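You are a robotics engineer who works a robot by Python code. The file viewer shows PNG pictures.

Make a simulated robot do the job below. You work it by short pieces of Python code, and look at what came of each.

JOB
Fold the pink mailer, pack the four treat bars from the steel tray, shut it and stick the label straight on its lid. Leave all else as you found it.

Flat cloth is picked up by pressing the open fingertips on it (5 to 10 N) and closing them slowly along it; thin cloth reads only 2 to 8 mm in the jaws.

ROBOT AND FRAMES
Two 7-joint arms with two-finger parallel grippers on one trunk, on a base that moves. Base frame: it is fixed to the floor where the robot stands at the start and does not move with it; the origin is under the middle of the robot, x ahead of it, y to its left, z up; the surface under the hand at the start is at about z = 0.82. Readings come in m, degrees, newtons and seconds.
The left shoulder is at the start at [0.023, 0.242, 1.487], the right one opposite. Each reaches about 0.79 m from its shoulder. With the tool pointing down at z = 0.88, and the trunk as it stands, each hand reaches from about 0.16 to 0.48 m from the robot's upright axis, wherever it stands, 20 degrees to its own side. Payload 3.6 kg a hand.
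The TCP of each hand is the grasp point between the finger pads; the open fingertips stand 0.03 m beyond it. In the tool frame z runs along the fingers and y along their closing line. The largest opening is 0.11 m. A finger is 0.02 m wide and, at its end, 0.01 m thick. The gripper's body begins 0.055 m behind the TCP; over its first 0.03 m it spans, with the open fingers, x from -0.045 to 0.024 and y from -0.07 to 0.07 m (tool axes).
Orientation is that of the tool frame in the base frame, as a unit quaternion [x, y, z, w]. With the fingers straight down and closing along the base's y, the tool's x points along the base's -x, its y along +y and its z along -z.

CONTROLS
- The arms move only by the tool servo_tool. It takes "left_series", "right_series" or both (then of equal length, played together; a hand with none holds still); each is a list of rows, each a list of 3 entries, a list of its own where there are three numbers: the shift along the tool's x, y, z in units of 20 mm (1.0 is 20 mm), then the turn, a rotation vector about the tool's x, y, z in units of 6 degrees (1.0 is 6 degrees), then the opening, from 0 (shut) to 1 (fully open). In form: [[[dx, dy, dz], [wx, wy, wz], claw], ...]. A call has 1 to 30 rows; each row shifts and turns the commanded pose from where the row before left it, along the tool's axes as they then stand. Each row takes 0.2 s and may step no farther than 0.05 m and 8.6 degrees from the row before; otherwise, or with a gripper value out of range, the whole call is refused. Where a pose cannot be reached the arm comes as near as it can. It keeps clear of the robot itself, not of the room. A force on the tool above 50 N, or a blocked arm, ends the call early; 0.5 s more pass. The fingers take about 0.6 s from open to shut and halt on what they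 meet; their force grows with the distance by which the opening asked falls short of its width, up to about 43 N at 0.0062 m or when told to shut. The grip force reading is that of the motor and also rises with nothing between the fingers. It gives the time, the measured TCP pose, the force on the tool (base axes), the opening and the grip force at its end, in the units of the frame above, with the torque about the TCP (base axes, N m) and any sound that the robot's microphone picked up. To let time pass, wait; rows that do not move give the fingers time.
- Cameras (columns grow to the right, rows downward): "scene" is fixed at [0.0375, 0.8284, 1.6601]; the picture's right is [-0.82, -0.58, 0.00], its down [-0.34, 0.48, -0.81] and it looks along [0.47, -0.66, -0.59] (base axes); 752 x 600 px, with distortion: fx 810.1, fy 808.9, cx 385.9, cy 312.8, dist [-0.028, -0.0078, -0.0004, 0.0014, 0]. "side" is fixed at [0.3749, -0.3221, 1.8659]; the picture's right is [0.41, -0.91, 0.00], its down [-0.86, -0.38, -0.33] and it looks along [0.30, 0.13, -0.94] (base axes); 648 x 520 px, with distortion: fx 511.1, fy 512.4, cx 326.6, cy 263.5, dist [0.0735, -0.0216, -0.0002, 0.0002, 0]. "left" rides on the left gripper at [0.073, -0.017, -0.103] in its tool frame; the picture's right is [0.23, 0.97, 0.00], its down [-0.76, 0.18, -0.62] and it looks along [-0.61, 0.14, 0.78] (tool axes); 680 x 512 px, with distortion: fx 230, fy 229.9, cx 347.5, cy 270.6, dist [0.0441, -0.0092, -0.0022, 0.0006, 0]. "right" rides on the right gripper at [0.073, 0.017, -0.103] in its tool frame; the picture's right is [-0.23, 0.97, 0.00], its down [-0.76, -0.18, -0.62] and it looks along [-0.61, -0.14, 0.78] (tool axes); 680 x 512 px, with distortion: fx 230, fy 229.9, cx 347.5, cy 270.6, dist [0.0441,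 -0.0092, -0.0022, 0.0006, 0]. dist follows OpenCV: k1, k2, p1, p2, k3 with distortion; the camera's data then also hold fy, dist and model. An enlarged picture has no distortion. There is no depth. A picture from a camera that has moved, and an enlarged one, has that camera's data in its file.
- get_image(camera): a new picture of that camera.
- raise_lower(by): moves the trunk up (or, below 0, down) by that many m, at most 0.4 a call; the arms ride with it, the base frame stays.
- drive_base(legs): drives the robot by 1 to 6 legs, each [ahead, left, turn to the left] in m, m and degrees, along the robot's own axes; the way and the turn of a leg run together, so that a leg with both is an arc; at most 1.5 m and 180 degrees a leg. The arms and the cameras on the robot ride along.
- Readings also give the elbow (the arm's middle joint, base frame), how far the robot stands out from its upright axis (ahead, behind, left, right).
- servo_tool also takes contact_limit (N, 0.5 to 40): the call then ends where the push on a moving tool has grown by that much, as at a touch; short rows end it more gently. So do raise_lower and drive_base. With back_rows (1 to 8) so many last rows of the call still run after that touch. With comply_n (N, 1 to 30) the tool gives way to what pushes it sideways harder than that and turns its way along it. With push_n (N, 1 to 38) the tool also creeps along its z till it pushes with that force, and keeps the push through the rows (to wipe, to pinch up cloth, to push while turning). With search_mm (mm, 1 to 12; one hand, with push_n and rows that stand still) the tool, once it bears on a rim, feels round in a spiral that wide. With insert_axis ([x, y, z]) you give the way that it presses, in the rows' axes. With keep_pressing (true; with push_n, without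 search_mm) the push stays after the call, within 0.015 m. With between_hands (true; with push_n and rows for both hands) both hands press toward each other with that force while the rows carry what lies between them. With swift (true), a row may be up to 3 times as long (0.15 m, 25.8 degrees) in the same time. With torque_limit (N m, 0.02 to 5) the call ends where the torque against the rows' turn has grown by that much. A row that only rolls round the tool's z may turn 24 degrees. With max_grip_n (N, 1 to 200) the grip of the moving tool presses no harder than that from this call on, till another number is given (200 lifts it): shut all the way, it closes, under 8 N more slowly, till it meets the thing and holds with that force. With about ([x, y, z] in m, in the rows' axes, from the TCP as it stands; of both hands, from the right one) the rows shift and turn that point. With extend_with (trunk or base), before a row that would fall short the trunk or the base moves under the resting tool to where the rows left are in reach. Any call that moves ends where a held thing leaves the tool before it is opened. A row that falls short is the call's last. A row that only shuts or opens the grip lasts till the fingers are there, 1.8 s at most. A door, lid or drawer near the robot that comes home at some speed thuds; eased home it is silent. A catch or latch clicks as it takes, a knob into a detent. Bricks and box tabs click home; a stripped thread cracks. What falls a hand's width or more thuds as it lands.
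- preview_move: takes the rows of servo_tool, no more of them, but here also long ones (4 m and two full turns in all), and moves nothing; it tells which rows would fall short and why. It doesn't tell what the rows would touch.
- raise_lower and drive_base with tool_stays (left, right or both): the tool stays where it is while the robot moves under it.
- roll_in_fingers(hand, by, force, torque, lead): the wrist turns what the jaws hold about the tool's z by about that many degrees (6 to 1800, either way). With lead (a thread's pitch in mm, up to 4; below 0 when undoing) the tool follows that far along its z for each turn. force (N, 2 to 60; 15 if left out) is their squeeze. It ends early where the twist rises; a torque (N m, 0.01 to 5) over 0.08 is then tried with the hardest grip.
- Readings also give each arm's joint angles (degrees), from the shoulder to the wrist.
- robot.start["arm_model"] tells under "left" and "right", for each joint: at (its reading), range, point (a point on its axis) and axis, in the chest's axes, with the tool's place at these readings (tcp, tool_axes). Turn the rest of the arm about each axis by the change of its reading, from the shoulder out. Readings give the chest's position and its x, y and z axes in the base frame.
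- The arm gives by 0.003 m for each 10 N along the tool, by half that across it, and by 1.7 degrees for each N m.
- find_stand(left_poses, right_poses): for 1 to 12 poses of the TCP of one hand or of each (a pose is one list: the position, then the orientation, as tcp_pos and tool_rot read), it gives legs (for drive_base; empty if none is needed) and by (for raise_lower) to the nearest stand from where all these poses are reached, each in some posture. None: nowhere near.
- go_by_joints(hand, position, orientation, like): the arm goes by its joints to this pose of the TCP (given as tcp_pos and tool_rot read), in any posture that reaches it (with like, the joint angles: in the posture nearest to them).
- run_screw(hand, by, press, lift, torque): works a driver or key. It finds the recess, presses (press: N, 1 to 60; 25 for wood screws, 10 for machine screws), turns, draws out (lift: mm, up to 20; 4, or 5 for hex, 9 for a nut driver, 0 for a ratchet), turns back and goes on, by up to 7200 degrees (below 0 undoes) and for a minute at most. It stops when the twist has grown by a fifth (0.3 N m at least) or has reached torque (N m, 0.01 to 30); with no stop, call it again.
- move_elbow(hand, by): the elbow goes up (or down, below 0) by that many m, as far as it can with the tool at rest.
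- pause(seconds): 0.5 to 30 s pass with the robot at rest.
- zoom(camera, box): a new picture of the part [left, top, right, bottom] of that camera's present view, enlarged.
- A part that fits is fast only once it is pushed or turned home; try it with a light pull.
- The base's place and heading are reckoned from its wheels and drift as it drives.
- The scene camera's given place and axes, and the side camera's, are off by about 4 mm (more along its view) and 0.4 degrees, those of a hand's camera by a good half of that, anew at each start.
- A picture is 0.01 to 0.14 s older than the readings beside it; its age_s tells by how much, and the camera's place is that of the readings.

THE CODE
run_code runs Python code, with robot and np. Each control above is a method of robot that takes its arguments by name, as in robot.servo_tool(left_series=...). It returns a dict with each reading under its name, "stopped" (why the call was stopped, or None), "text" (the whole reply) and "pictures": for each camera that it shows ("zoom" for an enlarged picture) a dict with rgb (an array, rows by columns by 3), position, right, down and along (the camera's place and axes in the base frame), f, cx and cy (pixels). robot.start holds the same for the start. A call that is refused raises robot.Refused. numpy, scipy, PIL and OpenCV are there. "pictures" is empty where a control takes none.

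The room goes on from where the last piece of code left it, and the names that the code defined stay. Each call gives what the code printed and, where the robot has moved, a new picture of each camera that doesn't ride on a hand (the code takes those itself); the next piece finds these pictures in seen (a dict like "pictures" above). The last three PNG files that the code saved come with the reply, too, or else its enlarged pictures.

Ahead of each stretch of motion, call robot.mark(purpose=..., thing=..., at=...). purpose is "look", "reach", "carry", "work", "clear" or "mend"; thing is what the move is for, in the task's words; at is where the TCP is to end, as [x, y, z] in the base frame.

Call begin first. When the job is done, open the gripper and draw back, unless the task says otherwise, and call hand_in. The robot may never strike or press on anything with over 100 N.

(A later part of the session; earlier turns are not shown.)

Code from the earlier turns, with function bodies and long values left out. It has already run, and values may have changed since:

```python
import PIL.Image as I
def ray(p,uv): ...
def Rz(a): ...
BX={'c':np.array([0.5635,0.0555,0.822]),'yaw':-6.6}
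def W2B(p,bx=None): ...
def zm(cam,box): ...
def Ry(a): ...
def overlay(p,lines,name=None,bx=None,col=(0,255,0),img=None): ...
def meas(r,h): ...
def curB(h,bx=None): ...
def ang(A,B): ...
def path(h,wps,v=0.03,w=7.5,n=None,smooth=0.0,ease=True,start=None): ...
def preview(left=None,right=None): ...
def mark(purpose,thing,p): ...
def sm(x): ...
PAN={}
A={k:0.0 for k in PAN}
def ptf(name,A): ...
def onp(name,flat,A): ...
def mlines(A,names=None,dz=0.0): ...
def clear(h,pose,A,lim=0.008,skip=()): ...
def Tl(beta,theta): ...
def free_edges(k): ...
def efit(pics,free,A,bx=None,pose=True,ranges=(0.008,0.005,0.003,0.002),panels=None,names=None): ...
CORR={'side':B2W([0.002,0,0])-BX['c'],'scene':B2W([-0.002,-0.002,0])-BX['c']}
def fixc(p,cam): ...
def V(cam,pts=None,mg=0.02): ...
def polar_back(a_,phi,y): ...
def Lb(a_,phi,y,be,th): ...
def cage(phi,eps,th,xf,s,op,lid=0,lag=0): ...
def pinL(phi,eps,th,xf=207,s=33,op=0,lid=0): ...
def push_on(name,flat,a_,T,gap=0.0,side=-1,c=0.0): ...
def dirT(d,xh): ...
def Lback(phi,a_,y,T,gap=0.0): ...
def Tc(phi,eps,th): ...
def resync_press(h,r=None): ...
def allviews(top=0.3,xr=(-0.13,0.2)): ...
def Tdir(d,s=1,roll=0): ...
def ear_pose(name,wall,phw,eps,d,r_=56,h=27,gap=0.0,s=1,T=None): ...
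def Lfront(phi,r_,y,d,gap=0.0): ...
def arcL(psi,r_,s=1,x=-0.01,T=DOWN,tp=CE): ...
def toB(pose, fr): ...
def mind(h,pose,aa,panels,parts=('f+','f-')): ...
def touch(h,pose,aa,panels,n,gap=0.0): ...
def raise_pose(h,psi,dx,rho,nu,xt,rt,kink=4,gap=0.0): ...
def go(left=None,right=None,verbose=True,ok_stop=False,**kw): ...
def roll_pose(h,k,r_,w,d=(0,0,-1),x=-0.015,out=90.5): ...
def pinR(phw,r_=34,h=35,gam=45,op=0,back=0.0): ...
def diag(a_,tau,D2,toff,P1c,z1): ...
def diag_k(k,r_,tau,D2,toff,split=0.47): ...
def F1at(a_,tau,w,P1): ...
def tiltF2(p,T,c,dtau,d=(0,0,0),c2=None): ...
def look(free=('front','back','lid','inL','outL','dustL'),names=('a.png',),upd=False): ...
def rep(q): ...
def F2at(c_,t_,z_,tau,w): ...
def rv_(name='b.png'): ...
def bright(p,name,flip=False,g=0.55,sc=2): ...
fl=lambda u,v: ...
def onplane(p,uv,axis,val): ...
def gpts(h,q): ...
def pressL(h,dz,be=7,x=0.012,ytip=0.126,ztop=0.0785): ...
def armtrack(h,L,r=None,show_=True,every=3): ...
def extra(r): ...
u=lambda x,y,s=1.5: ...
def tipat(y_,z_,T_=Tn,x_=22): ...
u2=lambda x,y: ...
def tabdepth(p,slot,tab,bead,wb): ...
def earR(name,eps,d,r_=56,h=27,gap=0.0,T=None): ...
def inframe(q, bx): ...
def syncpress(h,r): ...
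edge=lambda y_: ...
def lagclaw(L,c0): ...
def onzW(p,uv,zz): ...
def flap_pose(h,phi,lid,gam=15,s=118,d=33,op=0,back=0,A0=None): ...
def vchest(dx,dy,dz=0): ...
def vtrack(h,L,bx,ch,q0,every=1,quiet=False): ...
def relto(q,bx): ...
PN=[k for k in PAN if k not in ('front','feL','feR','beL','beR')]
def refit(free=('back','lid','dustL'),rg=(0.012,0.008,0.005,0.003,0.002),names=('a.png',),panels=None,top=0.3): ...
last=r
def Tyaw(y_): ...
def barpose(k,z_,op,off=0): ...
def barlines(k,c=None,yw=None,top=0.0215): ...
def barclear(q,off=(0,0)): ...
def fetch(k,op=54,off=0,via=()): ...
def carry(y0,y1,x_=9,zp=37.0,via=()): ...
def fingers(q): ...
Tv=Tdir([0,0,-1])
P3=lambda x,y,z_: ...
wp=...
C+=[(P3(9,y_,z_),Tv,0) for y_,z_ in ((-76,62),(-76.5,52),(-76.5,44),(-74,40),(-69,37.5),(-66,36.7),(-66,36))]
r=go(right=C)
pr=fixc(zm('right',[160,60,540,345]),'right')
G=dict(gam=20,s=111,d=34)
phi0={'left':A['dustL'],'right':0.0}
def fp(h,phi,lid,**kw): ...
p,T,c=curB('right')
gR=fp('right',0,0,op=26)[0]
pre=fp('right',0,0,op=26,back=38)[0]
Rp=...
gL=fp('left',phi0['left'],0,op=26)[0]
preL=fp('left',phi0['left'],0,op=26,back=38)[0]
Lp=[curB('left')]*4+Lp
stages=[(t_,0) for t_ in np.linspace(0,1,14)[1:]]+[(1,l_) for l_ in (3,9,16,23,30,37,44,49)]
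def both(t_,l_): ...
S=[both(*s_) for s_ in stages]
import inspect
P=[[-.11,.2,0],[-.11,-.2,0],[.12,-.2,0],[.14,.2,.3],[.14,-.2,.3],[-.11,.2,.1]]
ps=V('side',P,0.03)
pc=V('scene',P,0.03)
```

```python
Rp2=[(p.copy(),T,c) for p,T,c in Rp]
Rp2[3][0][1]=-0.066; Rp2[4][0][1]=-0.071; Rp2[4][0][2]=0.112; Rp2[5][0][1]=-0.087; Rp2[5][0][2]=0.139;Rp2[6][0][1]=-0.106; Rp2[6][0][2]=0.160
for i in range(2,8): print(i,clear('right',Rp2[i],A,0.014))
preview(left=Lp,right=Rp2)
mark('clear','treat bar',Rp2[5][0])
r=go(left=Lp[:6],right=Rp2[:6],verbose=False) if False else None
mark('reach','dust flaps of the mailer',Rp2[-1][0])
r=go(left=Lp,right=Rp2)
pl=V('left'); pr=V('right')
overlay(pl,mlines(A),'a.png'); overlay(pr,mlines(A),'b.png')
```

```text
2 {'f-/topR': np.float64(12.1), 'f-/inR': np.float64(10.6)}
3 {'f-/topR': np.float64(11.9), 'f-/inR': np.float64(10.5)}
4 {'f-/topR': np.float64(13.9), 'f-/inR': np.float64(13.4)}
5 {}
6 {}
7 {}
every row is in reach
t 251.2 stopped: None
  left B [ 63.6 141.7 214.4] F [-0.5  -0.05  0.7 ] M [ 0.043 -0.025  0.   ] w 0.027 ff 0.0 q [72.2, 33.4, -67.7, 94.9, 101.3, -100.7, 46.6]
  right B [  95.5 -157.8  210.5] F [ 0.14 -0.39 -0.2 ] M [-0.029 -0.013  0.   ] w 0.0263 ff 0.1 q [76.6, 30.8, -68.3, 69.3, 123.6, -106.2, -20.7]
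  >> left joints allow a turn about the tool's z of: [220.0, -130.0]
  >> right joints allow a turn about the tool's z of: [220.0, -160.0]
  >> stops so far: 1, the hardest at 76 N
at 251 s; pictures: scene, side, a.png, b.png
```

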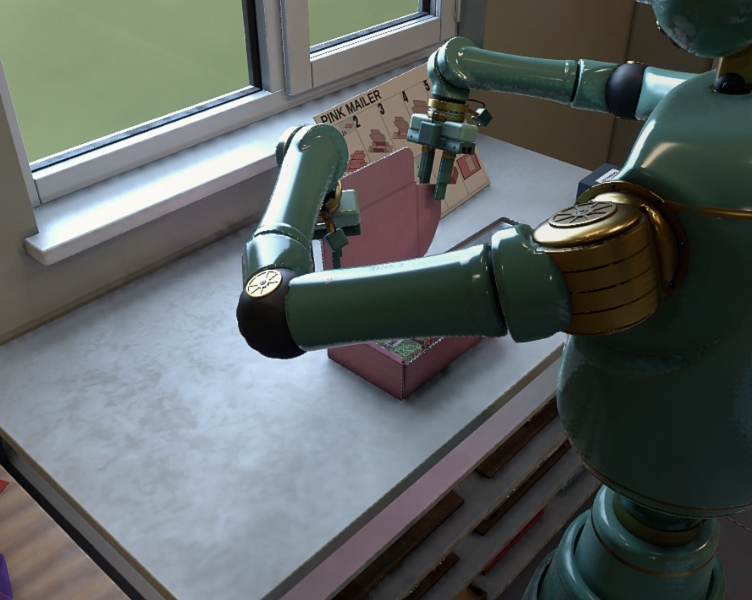

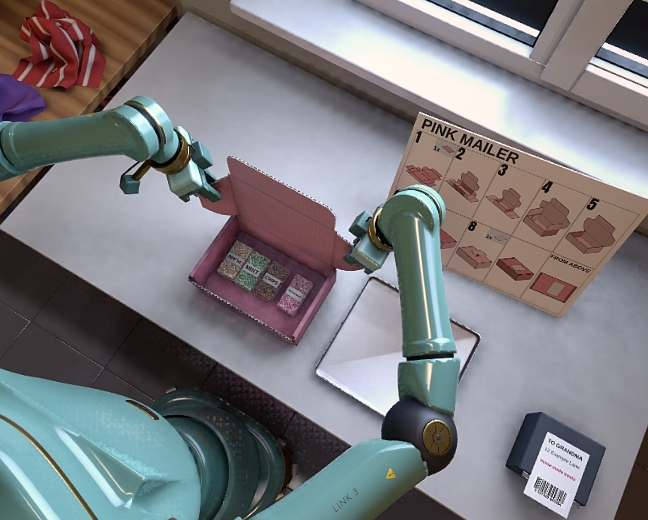

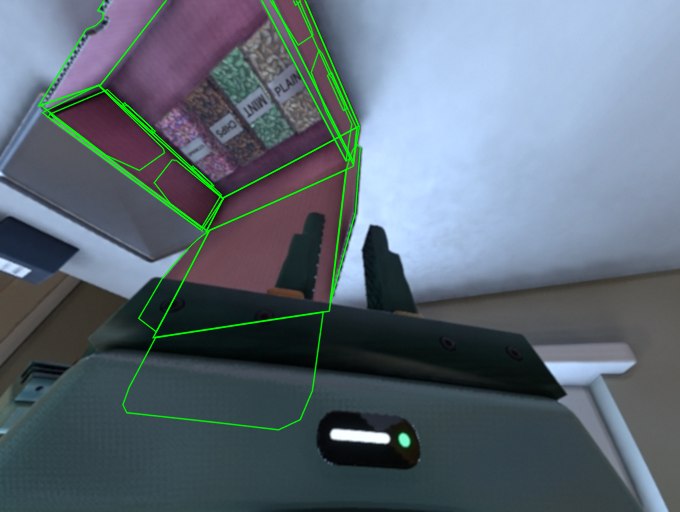

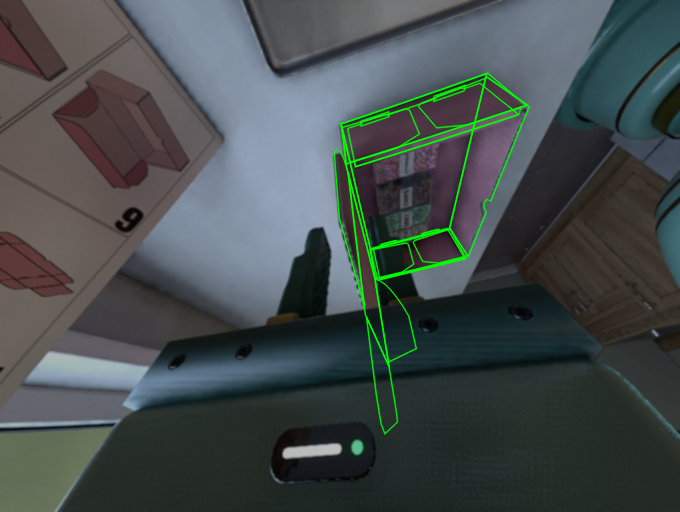

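```python
print(CORR)
zl=fixc(zm('left',[240,150,440,340]),'left'); zr=fixc(zm('right',[250,140,450,340]),'right')
def br(p,g=0.6):
    q=dict(p); q['rgb']=(255*(p['rgb']/255.)**g).astype(np.uint8); return q
a=overlay(br(zl),mlines(A)); b=overlay(br(zr),mlines(A))
I.fromarray(np.hstack([br(zl)['rgb'],a])).save('a.png'); I.fromarray(np.hstack([br(zr)['rgb'],b])).save('b.png')
```

```text
{'side': array([ 0.001, -0.001,  0.   ]), 'scene': array([-0.003, -0.003,  0.   ])}
at 251 s; pictures: a.png, b.png
```

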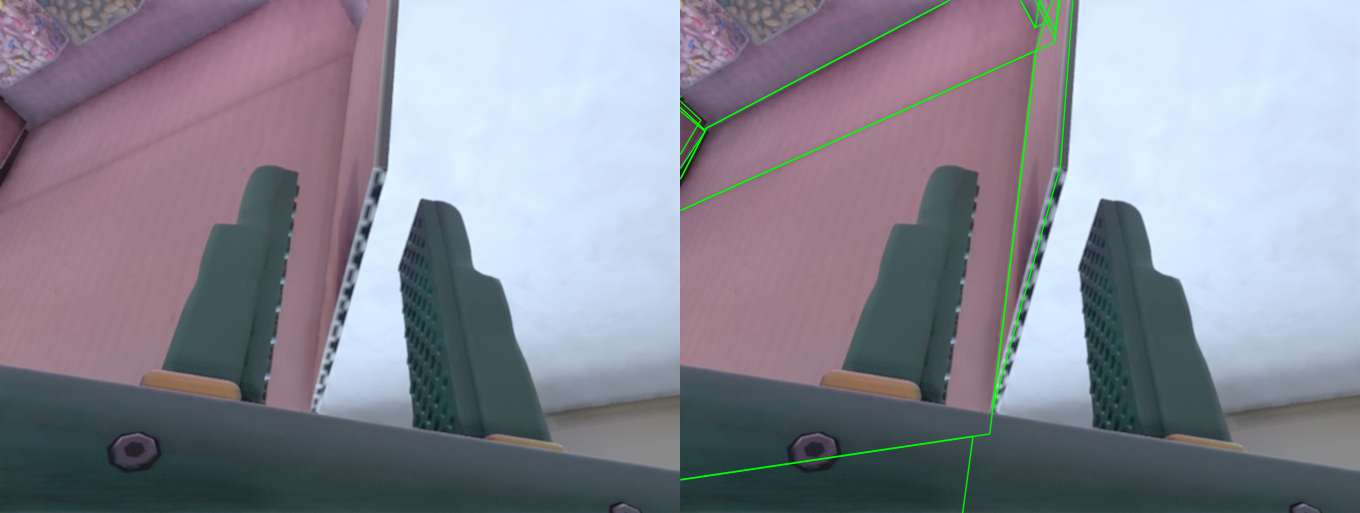

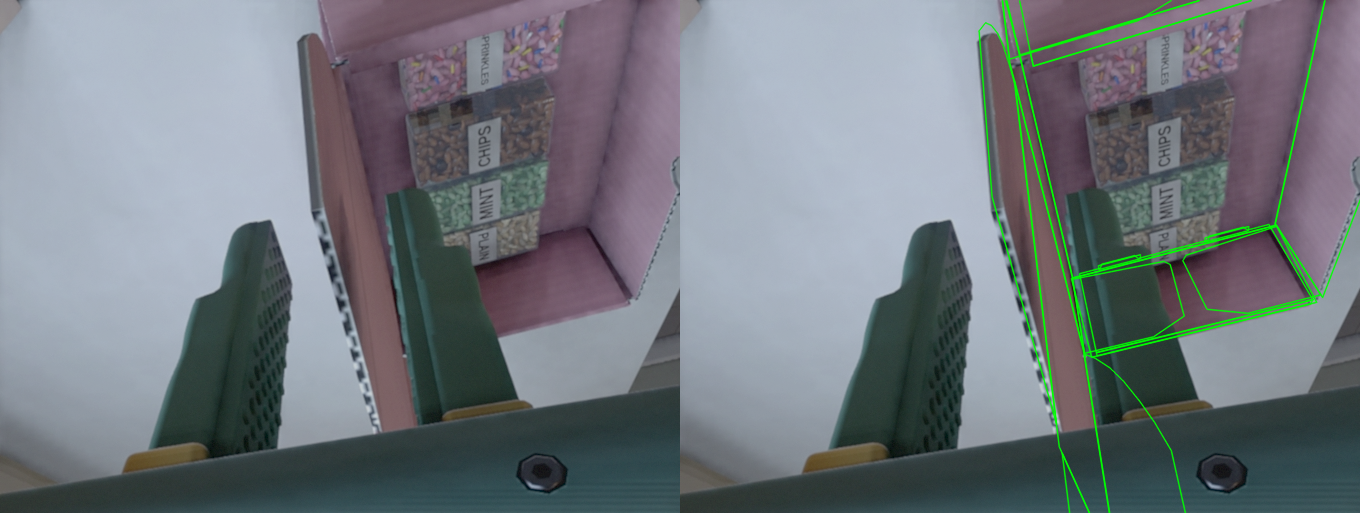

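```python
cl=curB('left'); cr=curB('right')
mark('work','dust flaps of the mailer',S[12][1][0])
r=go(left=[(cl[0],cl[1],0.0)],right=[(cr[0],cr[1],0.0)],max_grip_n=30)
L_=[s[0] for s in S]; R_=[s[1] for s in S]
print([round(ang(a[1],b[1]),1) for a,b in zip([cr]+R_[:-1],R_)])
preview(left=L_,right=R_)
```

```text
t 252.6 stopped: None
  left B [ 63.7 142.5 214.8] F [-0.78 -0.19  1.6 ] M [ 0.007 -0.06  -0.05 ] w 0.0015 ff 43.0 q [72.2, 33.5, -67.6, 94.8, 101.5, -100.6, 46.3]
  right B [  96.  -157.6  210.9] F [-1.06 -0.42  0.1 ] M [ 0.064  0.148 -0.02 ] w 0.0019 ff 43.5 q [76.6, 30.7, -68.2, 69.1, 123.7, -106.3, -20.9]
  >> left joints allow a turn about the tool's z of: [220.0, -130.0]
  >> right joints allow a turn about the tool's z of: [220.0, -160.0]
  >> stops so far: 1, the hardest at 76 N
[np.float64(7.5), np.float64(7.5), np.float64(7.5), np.float64(7.5), np.float64(7.5), np.float64(7.5), np.float64(7.5), np.float64(7.5), np.float64(7.5), np.float64(7.5), np.float64(7.5), np.float64(7.5), np.float64(7.5), np.float64(3.0), np.float64(6.0), np.float64(7.0), np.float64(7.0), np.float64(7.0), np.float64(7.0), np.float64(7.0), np.float64(5.0)]
every row is in reach
at 253 s; pictures: scene, side
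```

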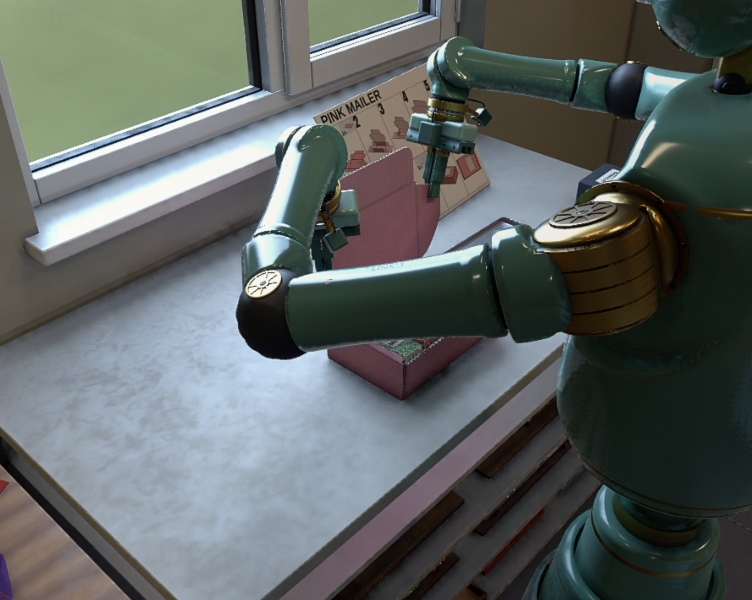

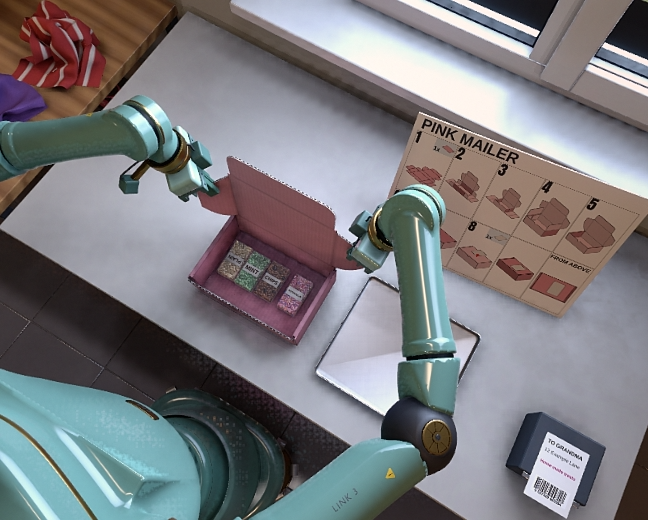

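```python
r=go(left=L_[:13],right=R_[:13])
A.update(dustL=97,dustR=97)
pl=V('left'); pr=V('right'); ps=V('side',P,0.02)
overlay(br(pl),mlines(A),'a.png'); overlay(br(pr),mlines(A),'b.png'); overlay(br(ps),mlines(A),'c.png')
```

```text
t 255.7 stopped: None
  left B [ 53.2 106.  216.4] F [ 0.68 -1.64 -0.9 ] M [ 0.051 -0.004 -0.09 ] w 0.0019 ff 26.9 q [80.5, 24.2, -80.2, 95.7, 98.6, -112.1, 112.7]
  right B [  53.6 -106.5  215.5] F [-0.83  2.02  1.  ] M [ 0.042 -0.016  0.23 ] w 0.0023 ff 26.9 q [86.7, 29.9, -88.4, 98.2, 99.3, -102.4, 107.5]
  >> left joints allow a turn about the tool's z of: [290.0, -60.0]
  >> right joints allow a turn about the tool's z of: [60.0, -280.0]
  >> stops so far: 1, the hardest at 76 N
at 256 s; pictures: scene, side, a.png, b.png, c.png
```

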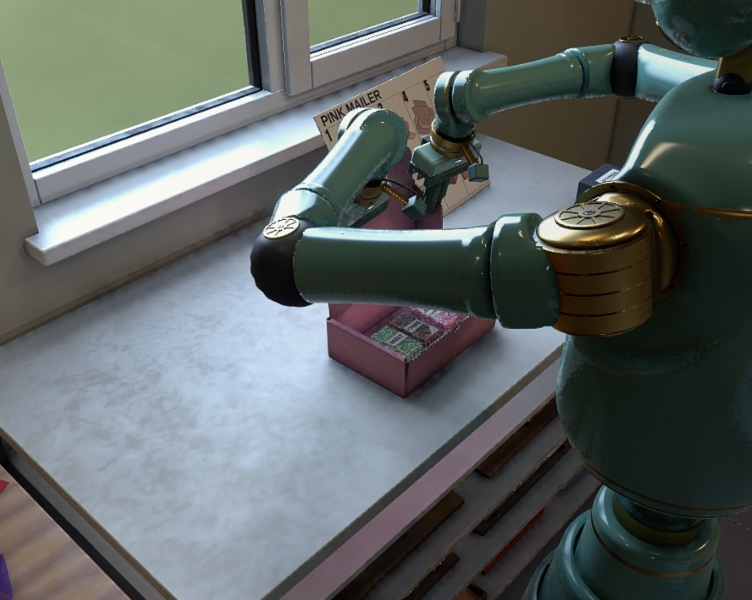

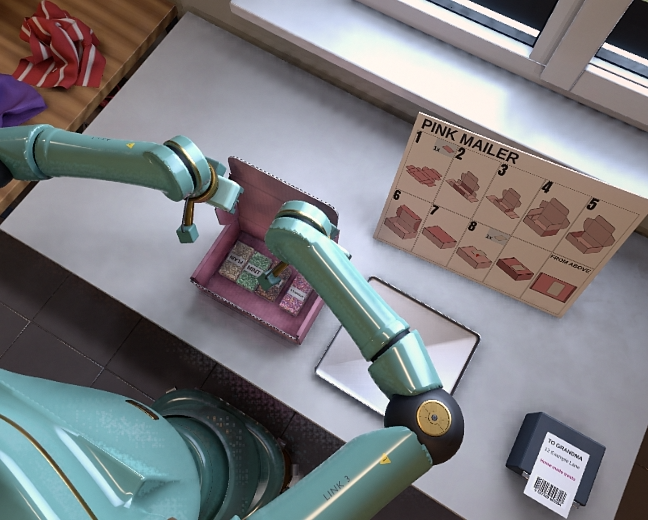

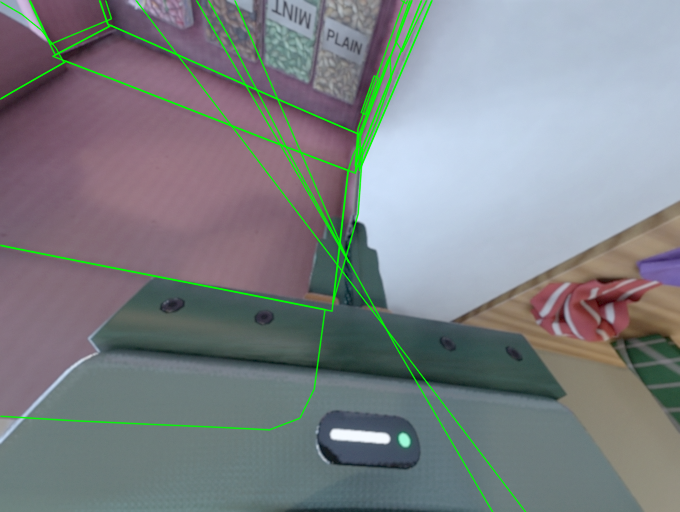

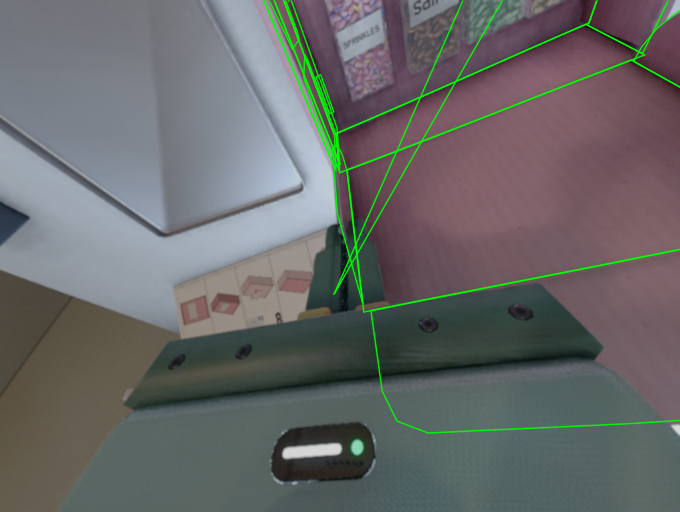

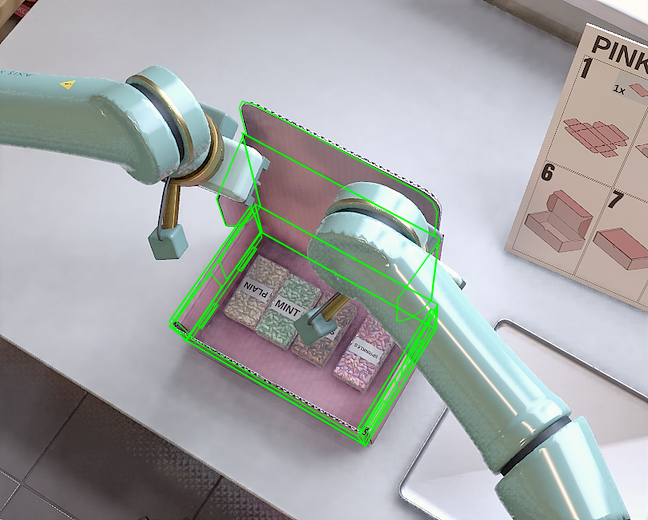

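```python
zl=fixc(zm('left',[290,70,430,230]),'left'); zr=fixc(zm('right',[270,70,410,230]),'right')
I.fromarray(np.hstack([br(zl,.5)['rgb'],br(zr,.5)['rgb']])).save('a.png')
print(PN)
b,a=efit([V('side',P,0.01),V('scene',P,0.01),pl,pr],['back','lid'],A,ranges=(0.008,0.005,0.003,0.002),names=['b.png'],panels=[k for k in PN if 'dust' not in k]); print(b,a)
print(PAN['dustL']['pts']*1000)
```

```text
['base', 'back', 'lid', 'tuck', 'outL', 'topL', 'inL', 'dustL', 'outR', 'topR', 'inR', 'dustR']
shift [ 3.4 -3.7] dyaw 1.29 {'back': 97.6, 'lid': -15.8} n 150 med 0.43
{'c': array([ 0.616, -0.082,  0.822]), 'yaw': np.float64(-4.9823486918401985)} {'base': 0.0, 'front': 86, 'back': np.float64(97.55714485476712), 'lid': np.float64(-15.832750550327654), 'tuck': 0, 'feL': 90, 'beL': 90, 'outL': 90, 'topL': 85, 'inL': 95, 'dustL': 97, 'feR': 90, 'beR': 90, 'outR': 90, 'topR': 87, 'inR': 93, 'dustR': 97}
[[155.  112.5   0. ]
 [156.5 122.    0. ]
 [162.  134.    0. ]
 [171.  144.5   0. ]
 [185.  156.    0. ]
 [200.  166.    0. ]
 [220.  176.    0. ]
 [277.  176.    0. ]
 [300.  112.5   0. ]]
at 256 s; pictures: a.png, b.png
```

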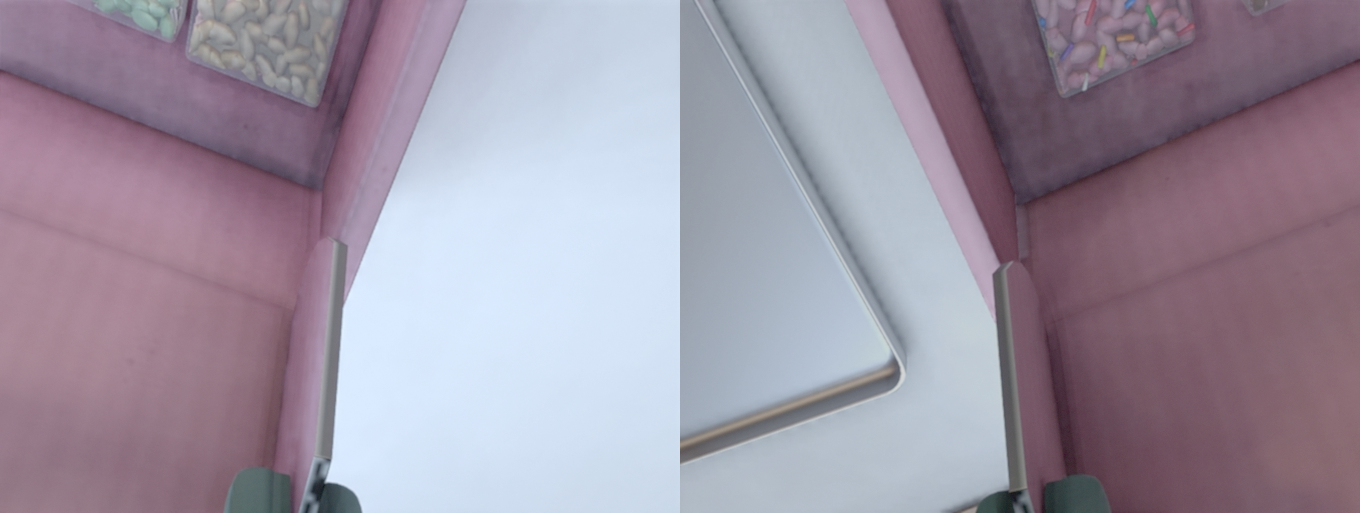

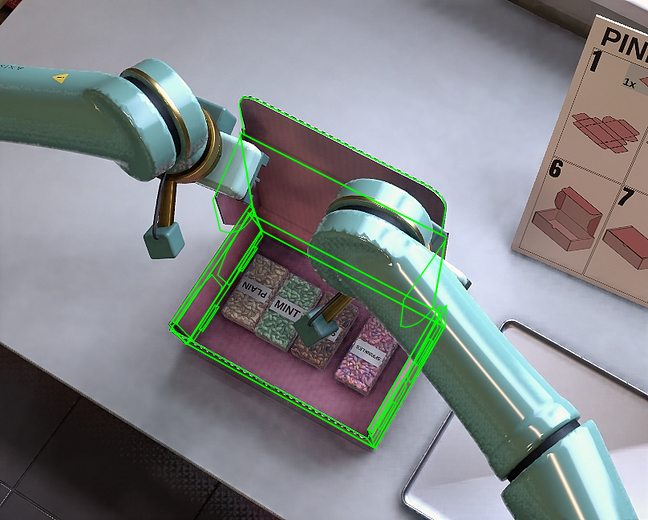

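```python
b,a=efit([V('side',P,0.01),V('scene',P,0.01),pl,pr],['lid'],A,ranges=(0.008,0.005,0.003,0.002),names=['b.png'],panels=[k for k in PN if 'dust' not in k]); print(b,a['lid'])
I.fromarray(np.hstack([overlay(br(zl,.5),mlines(a),bx=b),overlay(br(zr,.5),mlines(a),bx=b)])).save('a.png')
for h in ('left','right'):
    Pm,Tm=meas(last,h); pB=W2B(Pm,b); TB=Rz(b['yaw']).T@Tm
    N='dustL' if h=='left' else 'dustR'
    R_,t_=ptf(N,a); print(h,((pB+TB[:,2]*0.03-t_)@R_*1000).round(1),np.degrees(np.arcsin((TB.T@R_)[[0,2],2])).round(1))
```

```text
shift [ 3.2 -3.6] dyaw 1.3 {'lid': 0.2} n 162 med 0.43
{'c': array([ 0.616, -0.082,  0.822]), 'yaw': np.float64(-4.9783444014469636)} 0.17249317768051348
left [265.2 145.4  -1. ] [-1.4  0.4]
right [ 263.9 -150.2    2.6] [ 1.2 -0.2]
at 256 s; pictures: b.png, a.png
```

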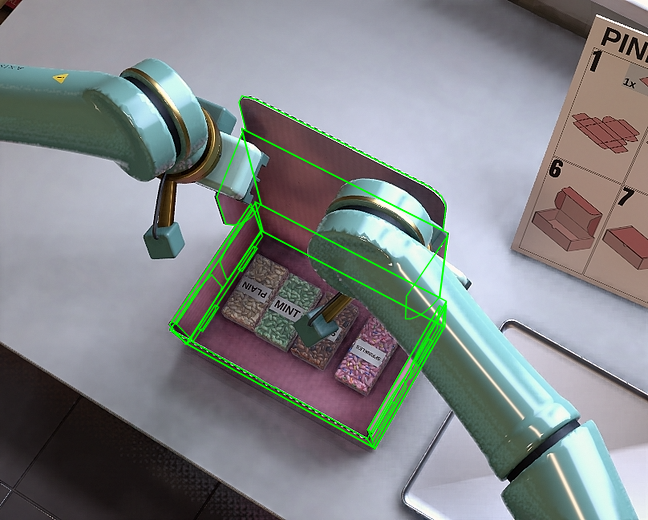

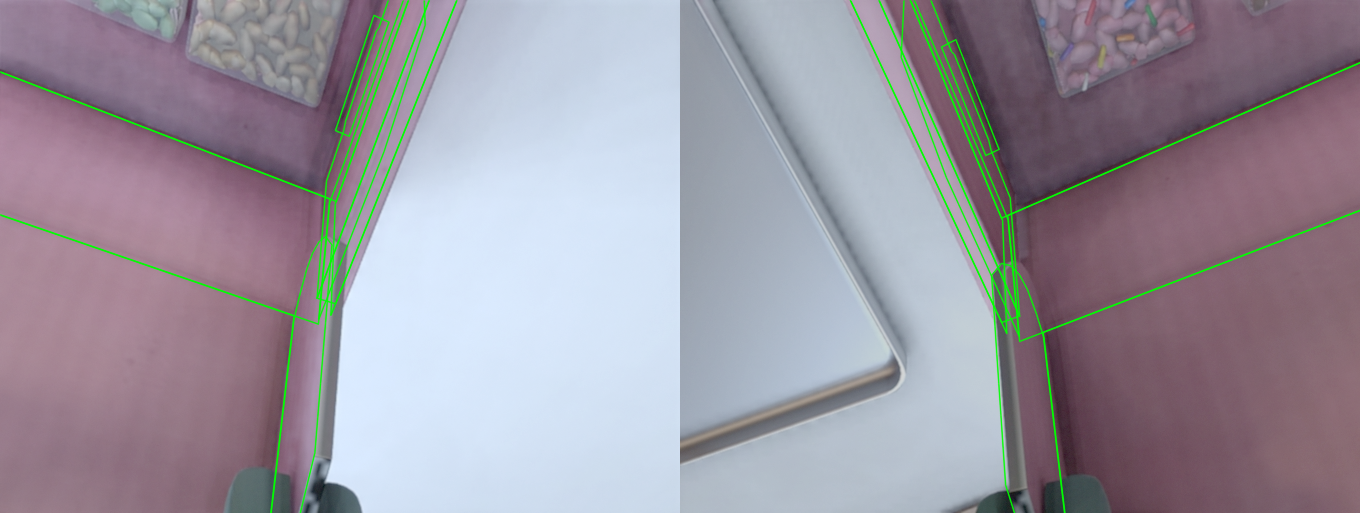

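```python
BX.update(b); A['lid']=0.0
hp=onp('back',(152.5,0),A); print(hp*1000, PAN['lid']['hp'],PAN['lid']['axis'])
def rot_about(pose,pt,R_): return (pt+R_@(pose[0]-pt),R_@pose[1],pose[2])
cl=curB('left'); cr=curB('right')
angs=[3,9,16,23,30,37,44,49]
Ll=[rot_about(cl,hp,Ry(-t)) for t in angs]; Rl=[rot_about(cr,hp,Ry(-t)) for t in angs]
print((Ll[-1][0]*1000).round(1),Ll[-1][1][:,2],(Rl[-1][0]*1000).round(1))
aa=dict(A,lid=49)
print(clear('left',Ll[-1],aa,0.015),clear('right',Rl[-1],aa,0.015))
preview(left=Ll,right=Rl)
mark('work','lid of the mailer',Rl[-1][0])
r=go(left=Ll,right=Rl)
A['lid']=49
pl=V('left'); pr=V('right'); ps=V('side',P,0.02)
overlay(br(pl),mlines(A),'a.png'); overlay(br(pr),mlines(A),'b.png'); overlay(br(ps),mlines(A),'c.png')
```

```text
[85.004  0.    72.792] [0.152 0.    0.   ] [ 0. -1.  0.]
[-44.6 109.6 140.3] [ 0.903  0.036 -0.429] [ -47.7 -104.6  136.7]
{'f+/dustL': np.float64(0.7), 'f-/dustL': np.float64(0.0)} {'f+/dustR': np.float64(0.0), 'f-/dustR': np.float64(0.0)}
every row is in reach
t 257.7 stopped: None
  left B [-45.6 109.1 141.5] F [ 0.35 -2.88 -0.2 ] M [ 0.066 -0.065 -0.14 ] w 0.0019 ff 27.3 q [59.2, 27.4, -103.7, 122.5, 28.4, -125.9, 150.7]
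  right B [ -48.4 -105.6  139.3] F [0.33 3.14 2.7 ] M [-0.178 -0.026  0.16 ] w 0.0023 ff 27.0 q [63.4, 35.1, -108.9, 125.8, 22.6, -116.8, 151.2]
  >> left joints allow a turn about the tool's z of: [360.0, -110.0]
  >> right joints allow a turn about the tool's z of: [120.0, -360.0]
  >> stops so far: 1, the hardest at 76 N
at 258 s; pictures: scene, side, a.png, b.png, c.png
```

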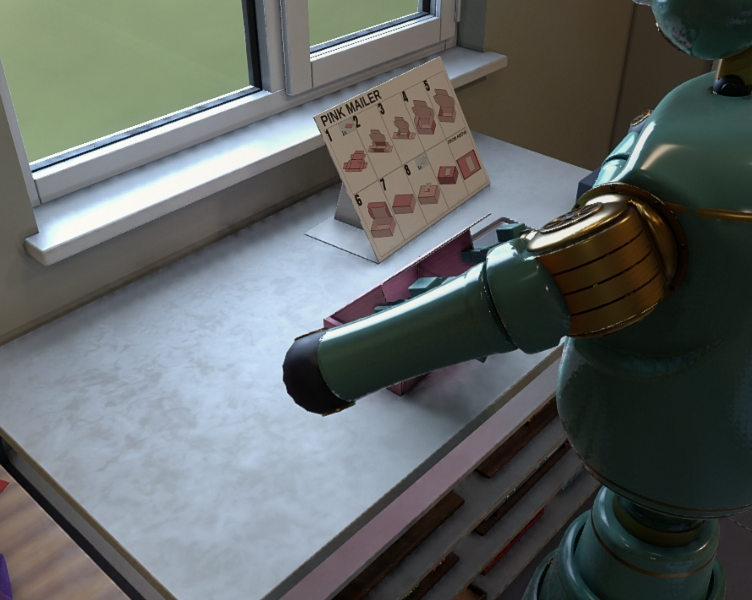

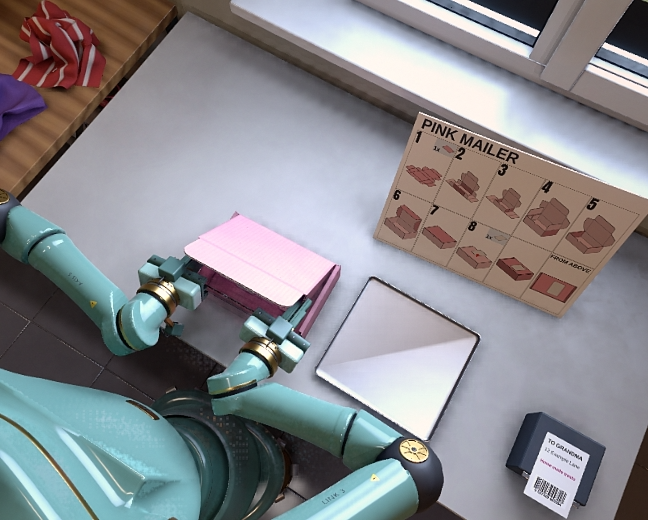

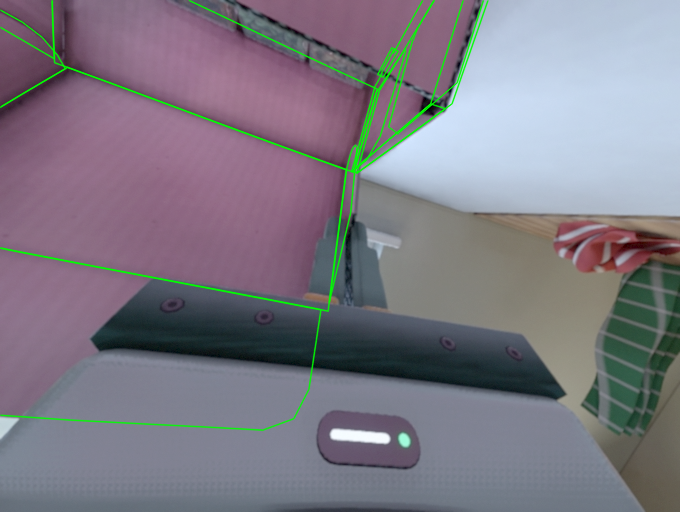

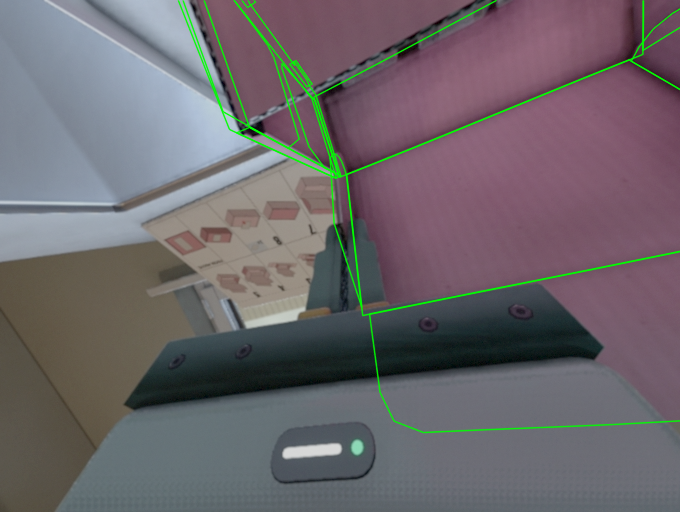

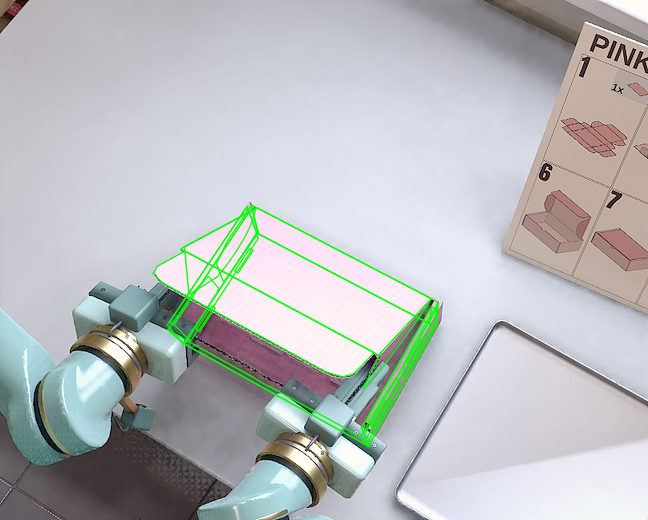

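```python
fl=[onp('front',np.vstack([PAN['front']['pts'][:,:2],PAN['front']['pts'][:1,:2]])*1000,A)]
zl=fixc(zm('left',[300,0,520,166]),'left'); zr=fixc(zm('right',[170,10,390,176]),'right')
im1=overlay(br(zl),mlines(A)); im1=overlay(zl,fl,img=im1,col=(255,255,0))
im2=overlay(br(zr),mlines(A)); im2=overlay(zr,fl,img=im2,col=(255,255,0))
I.fromarray(np.hstack([im1,im2])).save('a.png')
I.fromarray(np.hstack([br(zl)['rgb'],br(zr)['rgb']])).save('b.png')
ps=V('side',[[-.1,.13,.07],[-.1,-.13,.07],[0,.13,.2],[0,-.13,.2],[.09,-.13,.07]],0.005)
im=overlay(br(ps),fl,col=(255,255,0)); I.fromarray(np.hstack([ps['rgb'],im])).save('c.png')
```

```text
at 258 s; pictures: a.png, b.png, c.png
```

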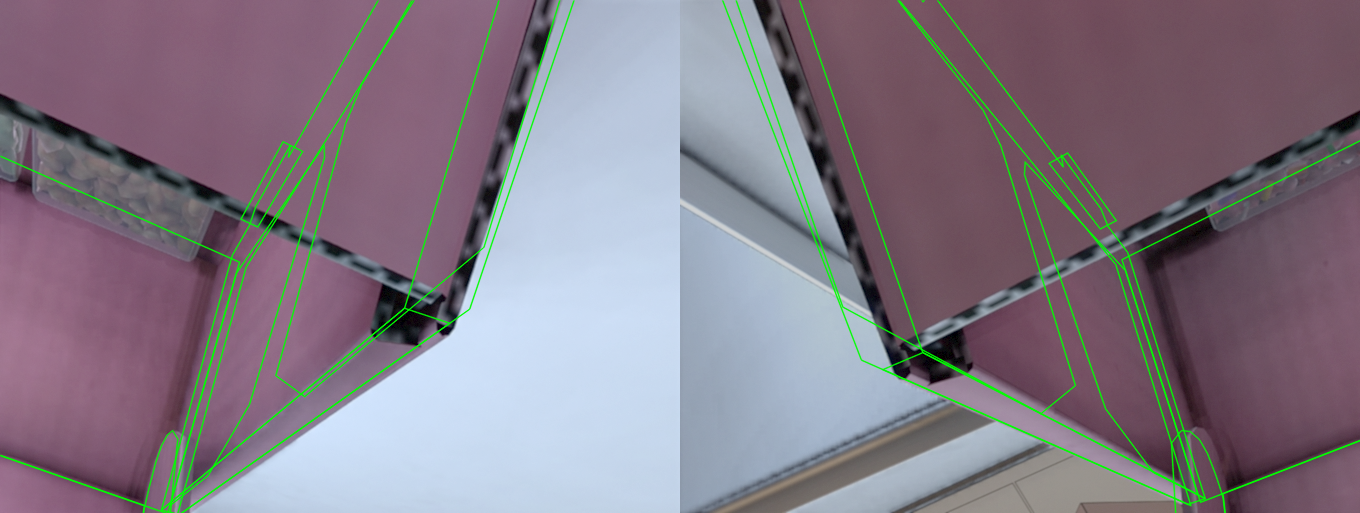

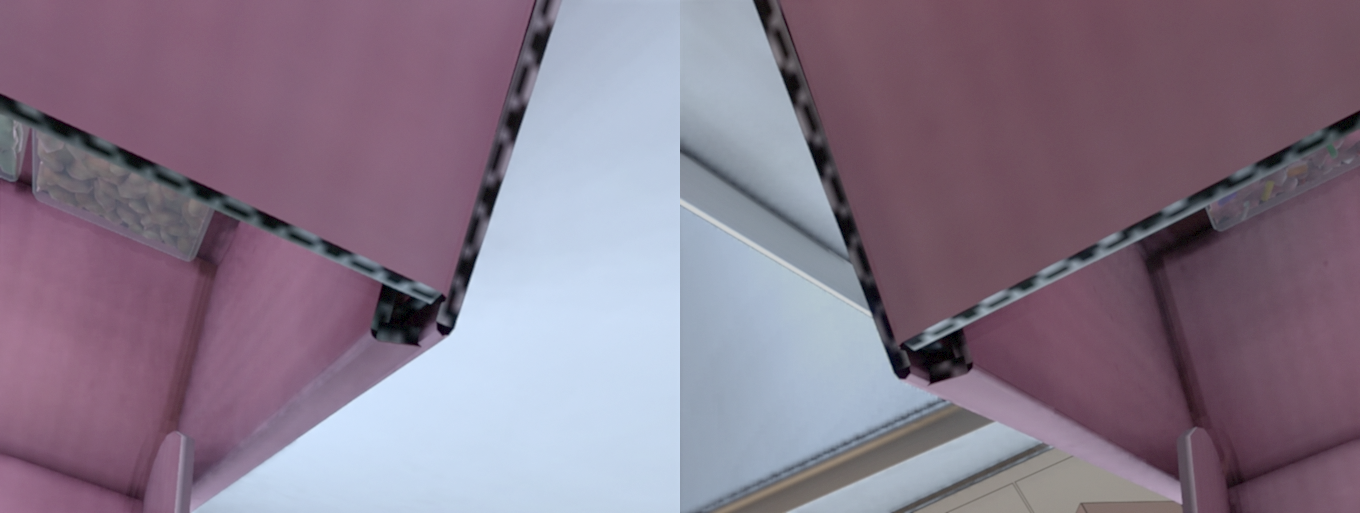

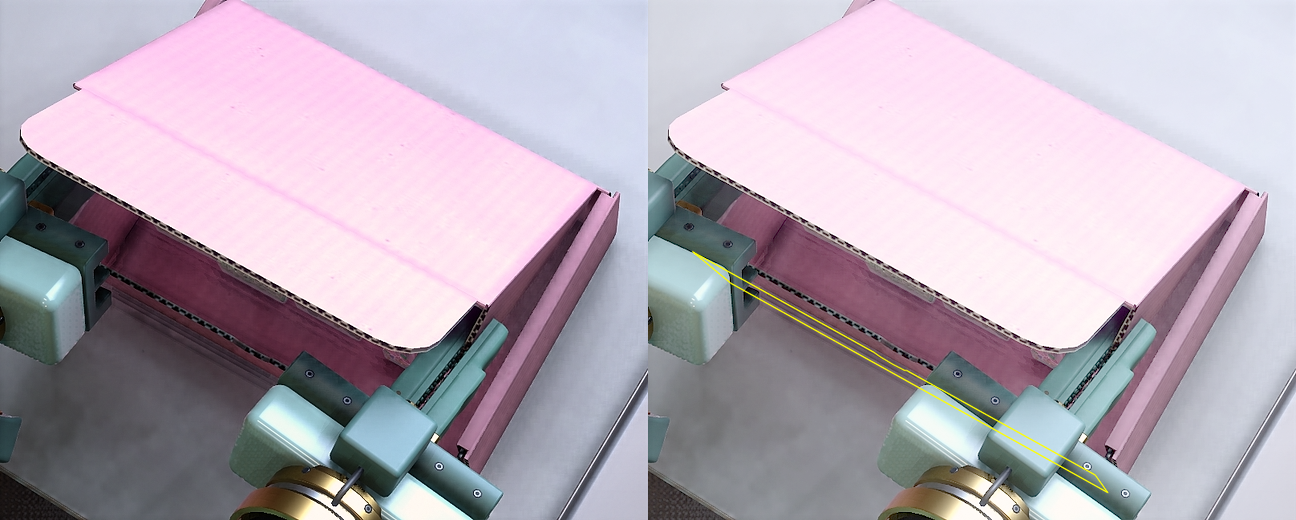

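```python
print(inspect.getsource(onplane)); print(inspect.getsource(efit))
def xz_line(p,uv,yguess=None):
    o=W2B(p['position']); d=Rz(BX['yaw']).T@ray(p,uv); return o,d
def isect(lines):
    M=np.zeros((2,2)); v=np.zeros(2)
    for o,d in lines:
        n=np.array([-d[2],d[0]]); n/=np.linalg.norm(n); M+=np.outer(n,n); v+=n*(n@o[[0,2]])
    return np.linalg.solve(M,v)
for a_ in [[(zl,(436,298)),(ps,(110,274))],[(zl,(10,108)),(ps,(110,274))],[(zr,(235,344)),(ps,(270,363))],[(zr,(670,122)),(ps,(270,363))]]:
    ls=[xz_line(*k) for k in a_]; X=isect(ls); print((X*1000).round(1),[round((o[1]+d[1]*(X[1]-o[2])/d[2])*1000,1) for o,d in ls])
for nm,uv in [('R wall top front',(463,450)),('R wall top back',(606,193)),('lid front R corner',(488,305)),('lid front L corner',(74,87))]:
    print(nm,onplane(ps,uv,2,76))
```

```text
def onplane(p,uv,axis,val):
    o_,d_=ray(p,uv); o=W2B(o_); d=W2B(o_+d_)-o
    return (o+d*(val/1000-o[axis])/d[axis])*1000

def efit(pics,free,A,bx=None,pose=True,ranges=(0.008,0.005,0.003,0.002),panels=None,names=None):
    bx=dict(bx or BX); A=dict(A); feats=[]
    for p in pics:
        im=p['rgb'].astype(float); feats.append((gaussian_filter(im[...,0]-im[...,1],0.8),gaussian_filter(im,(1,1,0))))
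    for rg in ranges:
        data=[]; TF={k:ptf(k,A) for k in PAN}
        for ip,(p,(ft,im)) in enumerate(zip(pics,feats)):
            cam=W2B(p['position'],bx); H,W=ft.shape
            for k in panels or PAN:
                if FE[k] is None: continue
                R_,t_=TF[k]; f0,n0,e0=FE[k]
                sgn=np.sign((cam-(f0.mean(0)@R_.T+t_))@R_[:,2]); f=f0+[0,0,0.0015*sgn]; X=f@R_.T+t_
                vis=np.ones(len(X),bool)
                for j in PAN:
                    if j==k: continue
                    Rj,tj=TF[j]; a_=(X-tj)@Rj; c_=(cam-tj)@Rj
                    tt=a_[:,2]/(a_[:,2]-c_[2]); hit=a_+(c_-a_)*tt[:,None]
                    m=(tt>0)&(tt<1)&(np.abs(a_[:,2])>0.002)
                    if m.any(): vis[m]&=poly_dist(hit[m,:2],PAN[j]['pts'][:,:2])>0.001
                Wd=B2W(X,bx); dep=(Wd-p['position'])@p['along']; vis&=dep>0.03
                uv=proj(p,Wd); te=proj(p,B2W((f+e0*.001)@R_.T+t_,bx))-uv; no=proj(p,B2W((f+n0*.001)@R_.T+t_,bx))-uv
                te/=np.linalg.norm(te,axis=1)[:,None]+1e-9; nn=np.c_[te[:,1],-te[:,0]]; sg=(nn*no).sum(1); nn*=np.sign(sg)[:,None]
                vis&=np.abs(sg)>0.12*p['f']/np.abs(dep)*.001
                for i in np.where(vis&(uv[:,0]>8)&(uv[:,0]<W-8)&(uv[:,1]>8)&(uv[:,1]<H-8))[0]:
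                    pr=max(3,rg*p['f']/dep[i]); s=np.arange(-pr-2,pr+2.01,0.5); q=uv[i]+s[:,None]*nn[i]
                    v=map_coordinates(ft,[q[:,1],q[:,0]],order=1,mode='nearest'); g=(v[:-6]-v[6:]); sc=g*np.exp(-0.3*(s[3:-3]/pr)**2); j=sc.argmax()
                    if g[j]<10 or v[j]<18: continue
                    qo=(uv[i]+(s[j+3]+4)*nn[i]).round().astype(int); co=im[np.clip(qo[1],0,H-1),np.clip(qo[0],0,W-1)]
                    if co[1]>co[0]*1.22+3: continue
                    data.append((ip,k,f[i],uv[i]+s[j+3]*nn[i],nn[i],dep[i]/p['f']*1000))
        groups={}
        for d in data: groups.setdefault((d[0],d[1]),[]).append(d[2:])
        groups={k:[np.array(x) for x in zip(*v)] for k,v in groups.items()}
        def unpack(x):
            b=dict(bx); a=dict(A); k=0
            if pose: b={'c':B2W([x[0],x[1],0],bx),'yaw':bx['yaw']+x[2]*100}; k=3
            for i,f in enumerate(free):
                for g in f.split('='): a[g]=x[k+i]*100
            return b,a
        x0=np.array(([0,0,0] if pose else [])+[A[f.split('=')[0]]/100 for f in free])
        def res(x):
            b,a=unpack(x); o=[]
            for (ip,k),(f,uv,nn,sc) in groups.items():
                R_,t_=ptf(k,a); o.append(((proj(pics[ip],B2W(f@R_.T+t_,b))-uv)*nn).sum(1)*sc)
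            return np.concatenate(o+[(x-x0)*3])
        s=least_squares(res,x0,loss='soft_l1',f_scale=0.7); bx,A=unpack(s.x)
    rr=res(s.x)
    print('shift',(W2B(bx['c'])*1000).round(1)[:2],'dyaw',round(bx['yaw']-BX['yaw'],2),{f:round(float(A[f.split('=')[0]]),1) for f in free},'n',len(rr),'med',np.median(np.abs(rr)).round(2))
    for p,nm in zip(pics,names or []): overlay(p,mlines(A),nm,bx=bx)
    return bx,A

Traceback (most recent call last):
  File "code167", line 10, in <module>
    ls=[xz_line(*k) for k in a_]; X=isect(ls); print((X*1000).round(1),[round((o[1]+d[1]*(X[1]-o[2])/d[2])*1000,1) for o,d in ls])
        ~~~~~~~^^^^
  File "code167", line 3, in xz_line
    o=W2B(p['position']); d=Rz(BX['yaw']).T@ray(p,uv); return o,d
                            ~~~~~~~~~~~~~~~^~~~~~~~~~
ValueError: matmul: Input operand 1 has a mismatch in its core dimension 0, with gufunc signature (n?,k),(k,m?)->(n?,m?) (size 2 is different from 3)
at 258 s; pictures: none, as the robot has not moved
```

```python
def xz_line(p,uv):
    o_,d_=ray(p,uv); return W2B(o_),Rz(BX['yaw']).T@d_
for a_ in [[(zl,(436,298)),(ps,(110,274))],[(zl,(10,108)),(ps,(110,274))],[(zr,(235,344)),(ps,(270,363))],[(zr,(670,122)),(ps,(270,363))]]:
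    ls=[xz_line(*k) for k in a_]; X=isect(ls); print((X*1000).round(1),[round((o[1]+d[1]*(X[1]-o[2])/d[2])*1000,1) for o,d in ls])
for nm,uv in [('R wall top front',(463,450)),('R wall top back',(606,193))]:
    print(nm,onplane(ps,uv,2,76))
print(onplane(zl,(395,343),1,117.5),onplane(zl,(395,343),2,76),onplane(zr,(250,382),1,-117.5),onplane(zr,(250,382),2,76))
ps2=V('side',P,0.01); pc2=V('scene',P,0.01)
b,a=efit([ps2,pc2,pl,pr],['lid'],A,ranges=(0.008,0.005,0.003,0.002),names=['a.png','b.png'],panels=[k for k in PN if 'dust' not in k])
```

```text
[-77.9  72.8] [np.float64(119.6), np.float64(83.8)]
[-78.   73.4] [np.float64(70.5), np.float64(83.6)]
[-78.3  73.8] [np.float64(-116.4), np.float64(-13.5)]
[-78.2  73.7] [np.float64(-62.7), np.float64(-13.5)]
R wall top front [ -69.968 -121.927   76.   ]
R wall top back [  83.75  -119.642   76.   ]
[-75.421 117.5    77.482] [-72.332 118.66   76.   ] [ -75.872 -117.5     77.113] [ -73.395 -118.74    76.   ]
shift [ 7.5 -0.1] dyaw 0.17 {'lid': 51.0} n 95 med 0.42
at 258 s; pictures: a.png, b.png
```

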